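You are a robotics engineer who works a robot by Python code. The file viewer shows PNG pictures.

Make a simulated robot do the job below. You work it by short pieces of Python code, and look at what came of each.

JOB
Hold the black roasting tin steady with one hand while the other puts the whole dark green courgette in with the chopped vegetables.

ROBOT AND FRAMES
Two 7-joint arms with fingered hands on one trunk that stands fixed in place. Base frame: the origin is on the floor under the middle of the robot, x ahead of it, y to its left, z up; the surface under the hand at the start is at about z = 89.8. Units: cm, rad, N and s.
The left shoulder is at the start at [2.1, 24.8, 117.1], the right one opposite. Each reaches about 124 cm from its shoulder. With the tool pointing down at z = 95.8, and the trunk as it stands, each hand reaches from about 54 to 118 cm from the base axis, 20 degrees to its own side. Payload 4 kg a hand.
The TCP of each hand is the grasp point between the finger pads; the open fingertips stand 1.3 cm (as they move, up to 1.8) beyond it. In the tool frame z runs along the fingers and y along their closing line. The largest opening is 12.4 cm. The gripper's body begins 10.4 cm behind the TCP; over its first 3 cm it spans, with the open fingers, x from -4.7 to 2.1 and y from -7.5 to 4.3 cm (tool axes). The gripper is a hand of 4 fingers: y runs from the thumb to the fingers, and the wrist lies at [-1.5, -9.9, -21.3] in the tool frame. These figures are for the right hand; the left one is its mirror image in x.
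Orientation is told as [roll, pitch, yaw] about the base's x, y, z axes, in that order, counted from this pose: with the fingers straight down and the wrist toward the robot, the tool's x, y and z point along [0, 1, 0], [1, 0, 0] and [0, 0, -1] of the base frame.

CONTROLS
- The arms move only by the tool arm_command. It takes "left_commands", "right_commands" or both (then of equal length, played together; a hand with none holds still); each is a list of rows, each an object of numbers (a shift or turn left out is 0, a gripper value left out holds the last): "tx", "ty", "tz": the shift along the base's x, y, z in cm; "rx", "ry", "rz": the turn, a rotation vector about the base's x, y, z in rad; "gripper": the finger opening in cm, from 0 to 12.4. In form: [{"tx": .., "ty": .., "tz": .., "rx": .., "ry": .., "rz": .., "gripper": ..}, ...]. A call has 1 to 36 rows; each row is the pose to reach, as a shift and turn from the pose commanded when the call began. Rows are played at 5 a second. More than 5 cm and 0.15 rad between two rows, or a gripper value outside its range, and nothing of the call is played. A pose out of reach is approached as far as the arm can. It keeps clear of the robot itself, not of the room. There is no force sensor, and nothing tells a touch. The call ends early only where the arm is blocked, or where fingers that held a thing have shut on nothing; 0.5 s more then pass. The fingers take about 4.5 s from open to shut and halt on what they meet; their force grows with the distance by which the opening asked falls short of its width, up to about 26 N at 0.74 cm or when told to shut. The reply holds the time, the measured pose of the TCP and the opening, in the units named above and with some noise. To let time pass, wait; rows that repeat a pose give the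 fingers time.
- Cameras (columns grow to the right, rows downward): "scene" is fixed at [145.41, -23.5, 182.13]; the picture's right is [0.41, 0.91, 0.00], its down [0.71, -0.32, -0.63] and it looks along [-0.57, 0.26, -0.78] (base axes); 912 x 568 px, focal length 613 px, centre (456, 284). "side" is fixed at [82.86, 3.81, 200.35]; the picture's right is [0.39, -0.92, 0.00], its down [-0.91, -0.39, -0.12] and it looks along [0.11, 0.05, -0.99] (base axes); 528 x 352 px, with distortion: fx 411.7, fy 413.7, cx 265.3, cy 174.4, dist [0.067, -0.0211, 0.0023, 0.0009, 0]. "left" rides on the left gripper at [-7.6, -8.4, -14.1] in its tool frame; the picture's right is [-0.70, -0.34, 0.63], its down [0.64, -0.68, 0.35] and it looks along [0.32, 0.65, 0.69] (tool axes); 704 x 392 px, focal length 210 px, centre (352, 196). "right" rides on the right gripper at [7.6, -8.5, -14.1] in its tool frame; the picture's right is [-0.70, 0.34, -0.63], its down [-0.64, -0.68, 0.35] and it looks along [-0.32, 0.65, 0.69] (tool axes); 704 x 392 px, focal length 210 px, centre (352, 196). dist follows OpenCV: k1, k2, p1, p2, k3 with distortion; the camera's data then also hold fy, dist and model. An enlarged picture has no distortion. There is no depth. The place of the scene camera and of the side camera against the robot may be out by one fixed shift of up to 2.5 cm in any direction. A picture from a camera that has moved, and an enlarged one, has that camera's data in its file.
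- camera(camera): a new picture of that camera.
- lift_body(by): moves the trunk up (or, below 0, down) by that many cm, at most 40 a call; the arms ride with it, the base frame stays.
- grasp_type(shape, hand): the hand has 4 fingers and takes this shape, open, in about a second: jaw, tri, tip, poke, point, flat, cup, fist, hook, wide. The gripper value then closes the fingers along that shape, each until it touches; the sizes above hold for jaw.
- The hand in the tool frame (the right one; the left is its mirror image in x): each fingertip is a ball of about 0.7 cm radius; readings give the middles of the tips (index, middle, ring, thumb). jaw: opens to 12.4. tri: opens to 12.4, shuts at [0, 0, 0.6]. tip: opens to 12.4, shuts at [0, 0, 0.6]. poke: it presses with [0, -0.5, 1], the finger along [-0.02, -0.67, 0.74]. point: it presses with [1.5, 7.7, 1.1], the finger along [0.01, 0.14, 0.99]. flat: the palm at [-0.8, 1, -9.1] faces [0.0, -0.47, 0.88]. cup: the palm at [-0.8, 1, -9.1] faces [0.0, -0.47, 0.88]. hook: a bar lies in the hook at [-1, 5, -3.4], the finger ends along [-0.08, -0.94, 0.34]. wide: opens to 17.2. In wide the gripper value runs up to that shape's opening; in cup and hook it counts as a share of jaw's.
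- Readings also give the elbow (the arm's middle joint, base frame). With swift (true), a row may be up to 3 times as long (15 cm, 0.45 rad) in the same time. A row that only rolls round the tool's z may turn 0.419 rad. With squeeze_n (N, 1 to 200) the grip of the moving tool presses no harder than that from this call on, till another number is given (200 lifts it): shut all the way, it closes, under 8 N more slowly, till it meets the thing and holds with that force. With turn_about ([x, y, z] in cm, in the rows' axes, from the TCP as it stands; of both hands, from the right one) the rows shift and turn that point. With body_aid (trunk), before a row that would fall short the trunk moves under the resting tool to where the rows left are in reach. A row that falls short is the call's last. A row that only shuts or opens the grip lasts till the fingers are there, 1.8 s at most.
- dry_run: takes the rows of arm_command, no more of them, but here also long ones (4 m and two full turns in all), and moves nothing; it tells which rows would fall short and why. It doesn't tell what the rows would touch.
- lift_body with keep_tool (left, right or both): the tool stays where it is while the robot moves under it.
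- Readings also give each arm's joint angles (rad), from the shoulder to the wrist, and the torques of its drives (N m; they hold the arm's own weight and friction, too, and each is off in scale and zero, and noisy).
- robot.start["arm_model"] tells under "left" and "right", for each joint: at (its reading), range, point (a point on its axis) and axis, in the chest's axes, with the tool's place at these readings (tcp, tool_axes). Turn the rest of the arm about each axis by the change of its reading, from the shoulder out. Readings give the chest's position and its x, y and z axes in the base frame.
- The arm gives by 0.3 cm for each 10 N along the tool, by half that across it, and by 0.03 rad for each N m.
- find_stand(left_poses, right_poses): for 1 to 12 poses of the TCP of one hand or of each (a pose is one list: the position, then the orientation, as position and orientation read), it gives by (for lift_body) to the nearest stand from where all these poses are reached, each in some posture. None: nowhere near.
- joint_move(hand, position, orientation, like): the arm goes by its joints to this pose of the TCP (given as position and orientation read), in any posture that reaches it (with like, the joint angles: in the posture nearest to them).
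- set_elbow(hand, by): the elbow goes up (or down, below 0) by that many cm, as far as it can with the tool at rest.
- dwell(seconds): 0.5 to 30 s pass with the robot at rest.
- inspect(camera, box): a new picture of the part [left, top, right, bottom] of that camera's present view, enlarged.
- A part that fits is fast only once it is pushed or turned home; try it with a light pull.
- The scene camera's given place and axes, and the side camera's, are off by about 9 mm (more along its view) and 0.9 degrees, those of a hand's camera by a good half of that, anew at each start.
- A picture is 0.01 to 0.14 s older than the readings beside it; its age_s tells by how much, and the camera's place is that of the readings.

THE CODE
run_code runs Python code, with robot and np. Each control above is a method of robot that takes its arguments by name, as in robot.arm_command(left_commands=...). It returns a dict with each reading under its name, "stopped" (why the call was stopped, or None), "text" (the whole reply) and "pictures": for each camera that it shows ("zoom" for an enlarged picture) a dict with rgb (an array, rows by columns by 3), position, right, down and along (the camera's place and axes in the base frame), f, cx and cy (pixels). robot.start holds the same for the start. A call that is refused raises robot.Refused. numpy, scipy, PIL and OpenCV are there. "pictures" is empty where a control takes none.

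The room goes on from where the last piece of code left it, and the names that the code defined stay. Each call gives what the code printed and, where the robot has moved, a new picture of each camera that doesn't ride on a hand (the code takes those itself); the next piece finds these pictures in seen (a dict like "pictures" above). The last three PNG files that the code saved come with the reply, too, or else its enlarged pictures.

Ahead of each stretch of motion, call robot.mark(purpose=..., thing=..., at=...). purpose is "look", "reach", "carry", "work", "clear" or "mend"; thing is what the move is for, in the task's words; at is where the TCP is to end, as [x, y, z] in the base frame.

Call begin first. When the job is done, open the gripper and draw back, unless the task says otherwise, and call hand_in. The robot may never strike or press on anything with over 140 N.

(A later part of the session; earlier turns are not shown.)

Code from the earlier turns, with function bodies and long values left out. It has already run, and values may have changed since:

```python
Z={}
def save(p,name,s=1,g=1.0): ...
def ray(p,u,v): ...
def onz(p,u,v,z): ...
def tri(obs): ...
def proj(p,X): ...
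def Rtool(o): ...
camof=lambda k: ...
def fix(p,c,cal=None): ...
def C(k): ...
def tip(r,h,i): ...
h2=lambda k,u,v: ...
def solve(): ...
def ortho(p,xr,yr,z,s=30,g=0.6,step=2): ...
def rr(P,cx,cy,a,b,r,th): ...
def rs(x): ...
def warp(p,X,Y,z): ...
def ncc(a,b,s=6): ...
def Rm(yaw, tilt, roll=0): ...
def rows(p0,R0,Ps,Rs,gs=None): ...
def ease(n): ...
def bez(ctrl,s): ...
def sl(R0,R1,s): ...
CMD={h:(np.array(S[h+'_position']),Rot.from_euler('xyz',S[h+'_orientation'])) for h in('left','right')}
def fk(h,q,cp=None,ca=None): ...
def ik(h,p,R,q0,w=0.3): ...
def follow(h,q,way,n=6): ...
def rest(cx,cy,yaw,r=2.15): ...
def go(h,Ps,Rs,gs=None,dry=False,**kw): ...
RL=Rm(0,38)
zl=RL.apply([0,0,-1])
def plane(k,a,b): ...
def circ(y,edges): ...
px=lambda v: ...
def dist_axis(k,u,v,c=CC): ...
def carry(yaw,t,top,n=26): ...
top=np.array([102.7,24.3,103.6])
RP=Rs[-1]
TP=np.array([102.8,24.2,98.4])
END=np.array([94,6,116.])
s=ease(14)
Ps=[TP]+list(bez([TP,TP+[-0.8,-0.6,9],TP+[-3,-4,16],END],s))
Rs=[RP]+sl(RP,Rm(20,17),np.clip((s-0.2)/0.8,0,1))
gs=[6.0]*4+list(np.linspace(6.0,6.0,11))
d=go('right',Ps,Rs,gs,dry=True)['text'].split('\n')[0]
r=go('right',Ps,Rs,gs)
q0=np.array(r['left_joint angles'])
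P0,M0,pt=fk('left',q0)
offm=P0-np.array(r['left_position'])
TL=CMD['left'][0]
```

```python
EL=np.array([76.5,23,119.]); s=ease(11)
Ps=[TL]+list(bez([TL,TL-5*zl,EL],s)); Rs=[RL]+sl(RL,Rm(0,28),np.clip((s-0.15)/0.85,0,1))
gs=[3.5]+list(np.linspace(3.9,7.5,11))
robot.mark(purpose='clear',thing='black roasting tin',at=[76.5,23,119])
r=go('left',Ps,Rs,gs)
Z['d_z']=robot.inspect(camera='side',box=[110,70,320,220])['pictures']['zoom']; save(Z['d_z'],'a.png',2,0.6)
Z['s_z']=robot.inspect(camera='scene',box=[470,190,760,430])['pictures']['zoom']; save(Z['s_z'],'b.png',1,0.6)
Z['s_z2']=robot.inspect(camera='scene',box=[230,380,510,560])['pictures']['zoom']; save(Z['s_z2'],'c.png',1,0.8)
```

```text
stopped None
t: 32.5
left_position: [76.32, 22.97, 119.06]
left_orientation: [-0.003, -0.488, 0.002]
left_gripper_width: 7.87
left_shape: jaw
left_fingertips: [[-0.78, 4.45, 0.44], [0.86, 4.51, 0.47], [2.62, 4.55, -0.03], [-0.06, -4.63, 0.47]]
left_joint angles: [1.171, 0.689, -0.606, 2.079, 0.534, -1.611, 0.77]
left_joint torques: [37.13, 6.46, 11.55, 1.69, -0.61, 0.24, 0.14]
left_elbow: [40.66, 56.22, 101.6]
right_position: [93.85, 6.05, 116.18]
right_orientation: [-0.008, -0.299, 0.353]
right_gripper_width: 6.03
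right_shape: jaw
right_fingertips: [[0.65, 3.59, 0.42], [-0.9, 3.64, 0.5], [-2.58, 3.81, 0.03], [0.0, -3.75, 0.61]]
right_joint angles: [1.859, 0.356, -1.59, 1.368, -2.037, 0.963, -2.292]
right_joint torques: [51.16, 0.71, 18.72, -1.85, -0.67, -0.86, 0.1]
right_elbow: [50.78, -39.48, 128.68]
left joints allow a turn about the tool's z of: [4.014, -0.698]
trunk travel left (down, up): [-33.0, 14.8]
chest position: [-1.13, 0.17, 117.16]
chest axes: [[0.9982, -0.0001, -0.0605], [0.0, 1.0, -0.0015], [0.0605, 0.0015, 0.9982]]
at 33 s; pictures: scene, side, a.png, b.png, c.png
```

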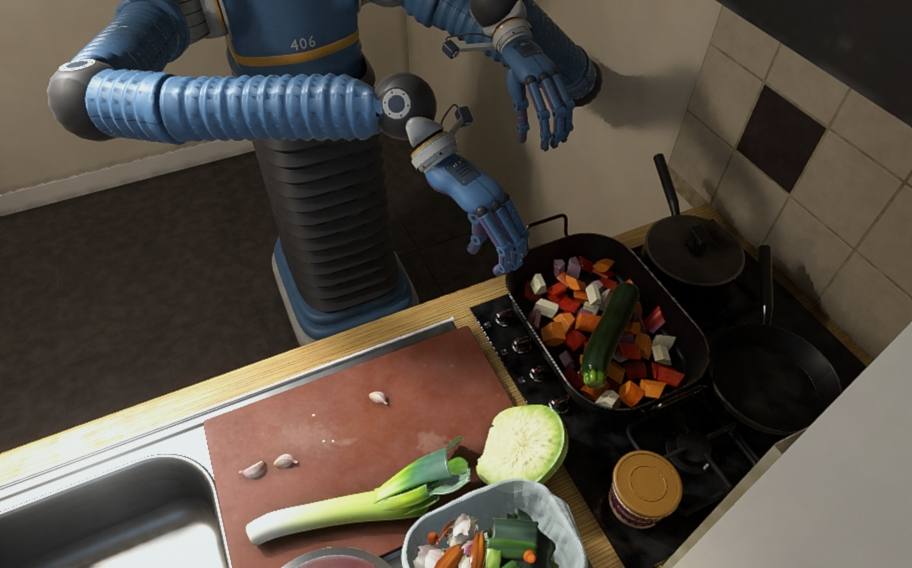

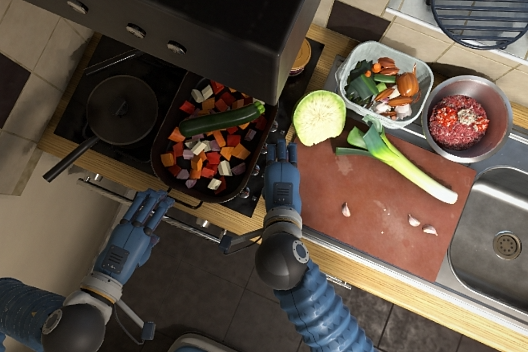

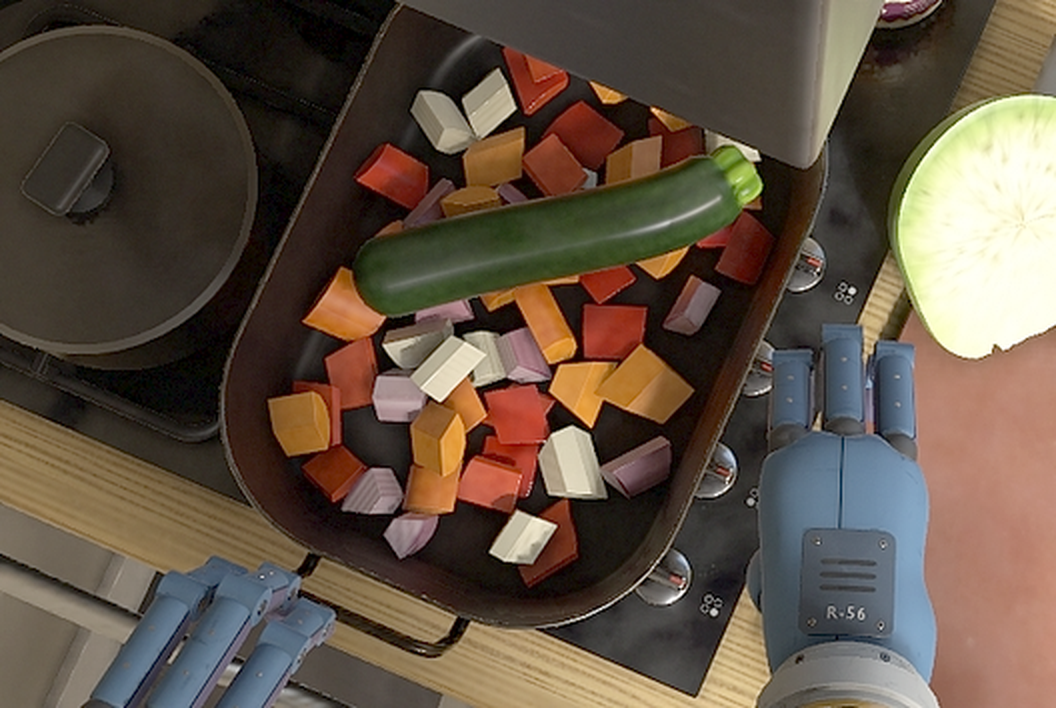

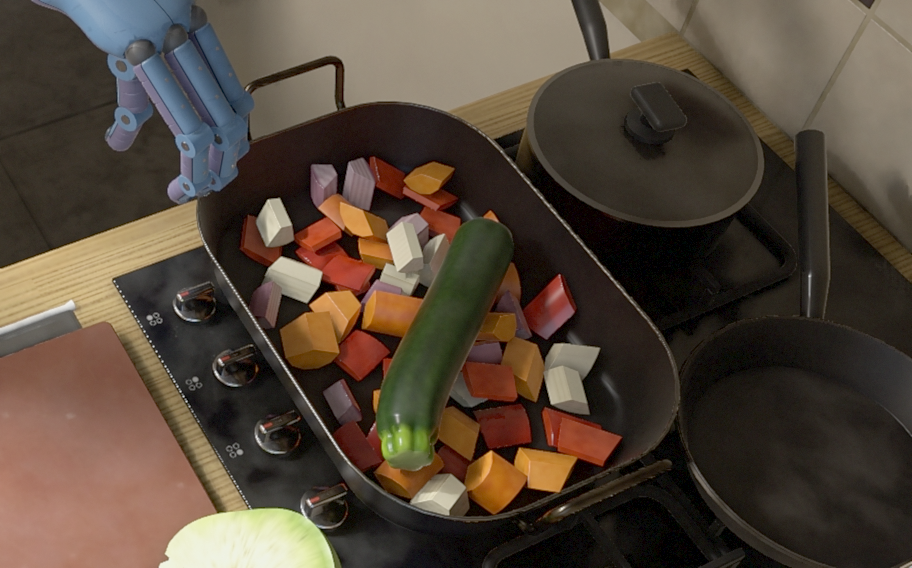

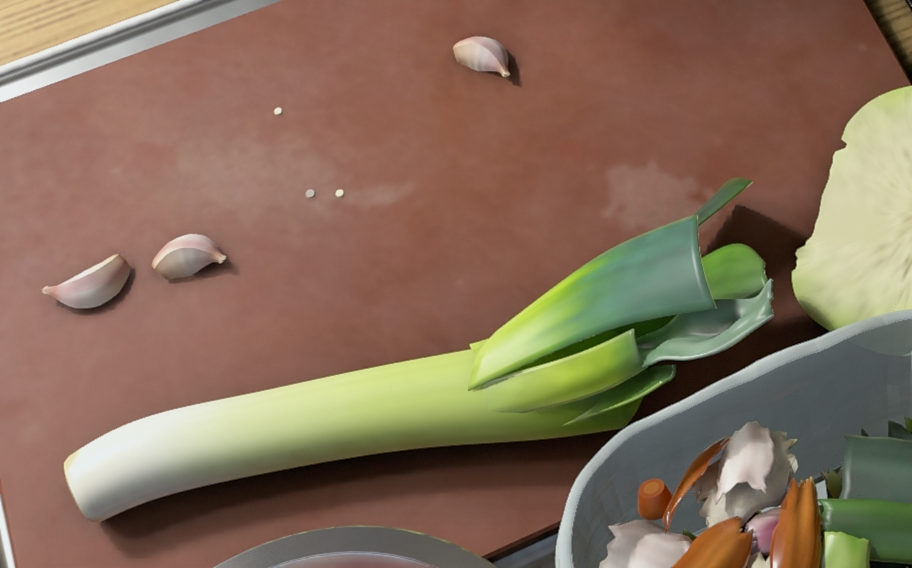

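Request:
hand_in()

```text
Handed in.
```

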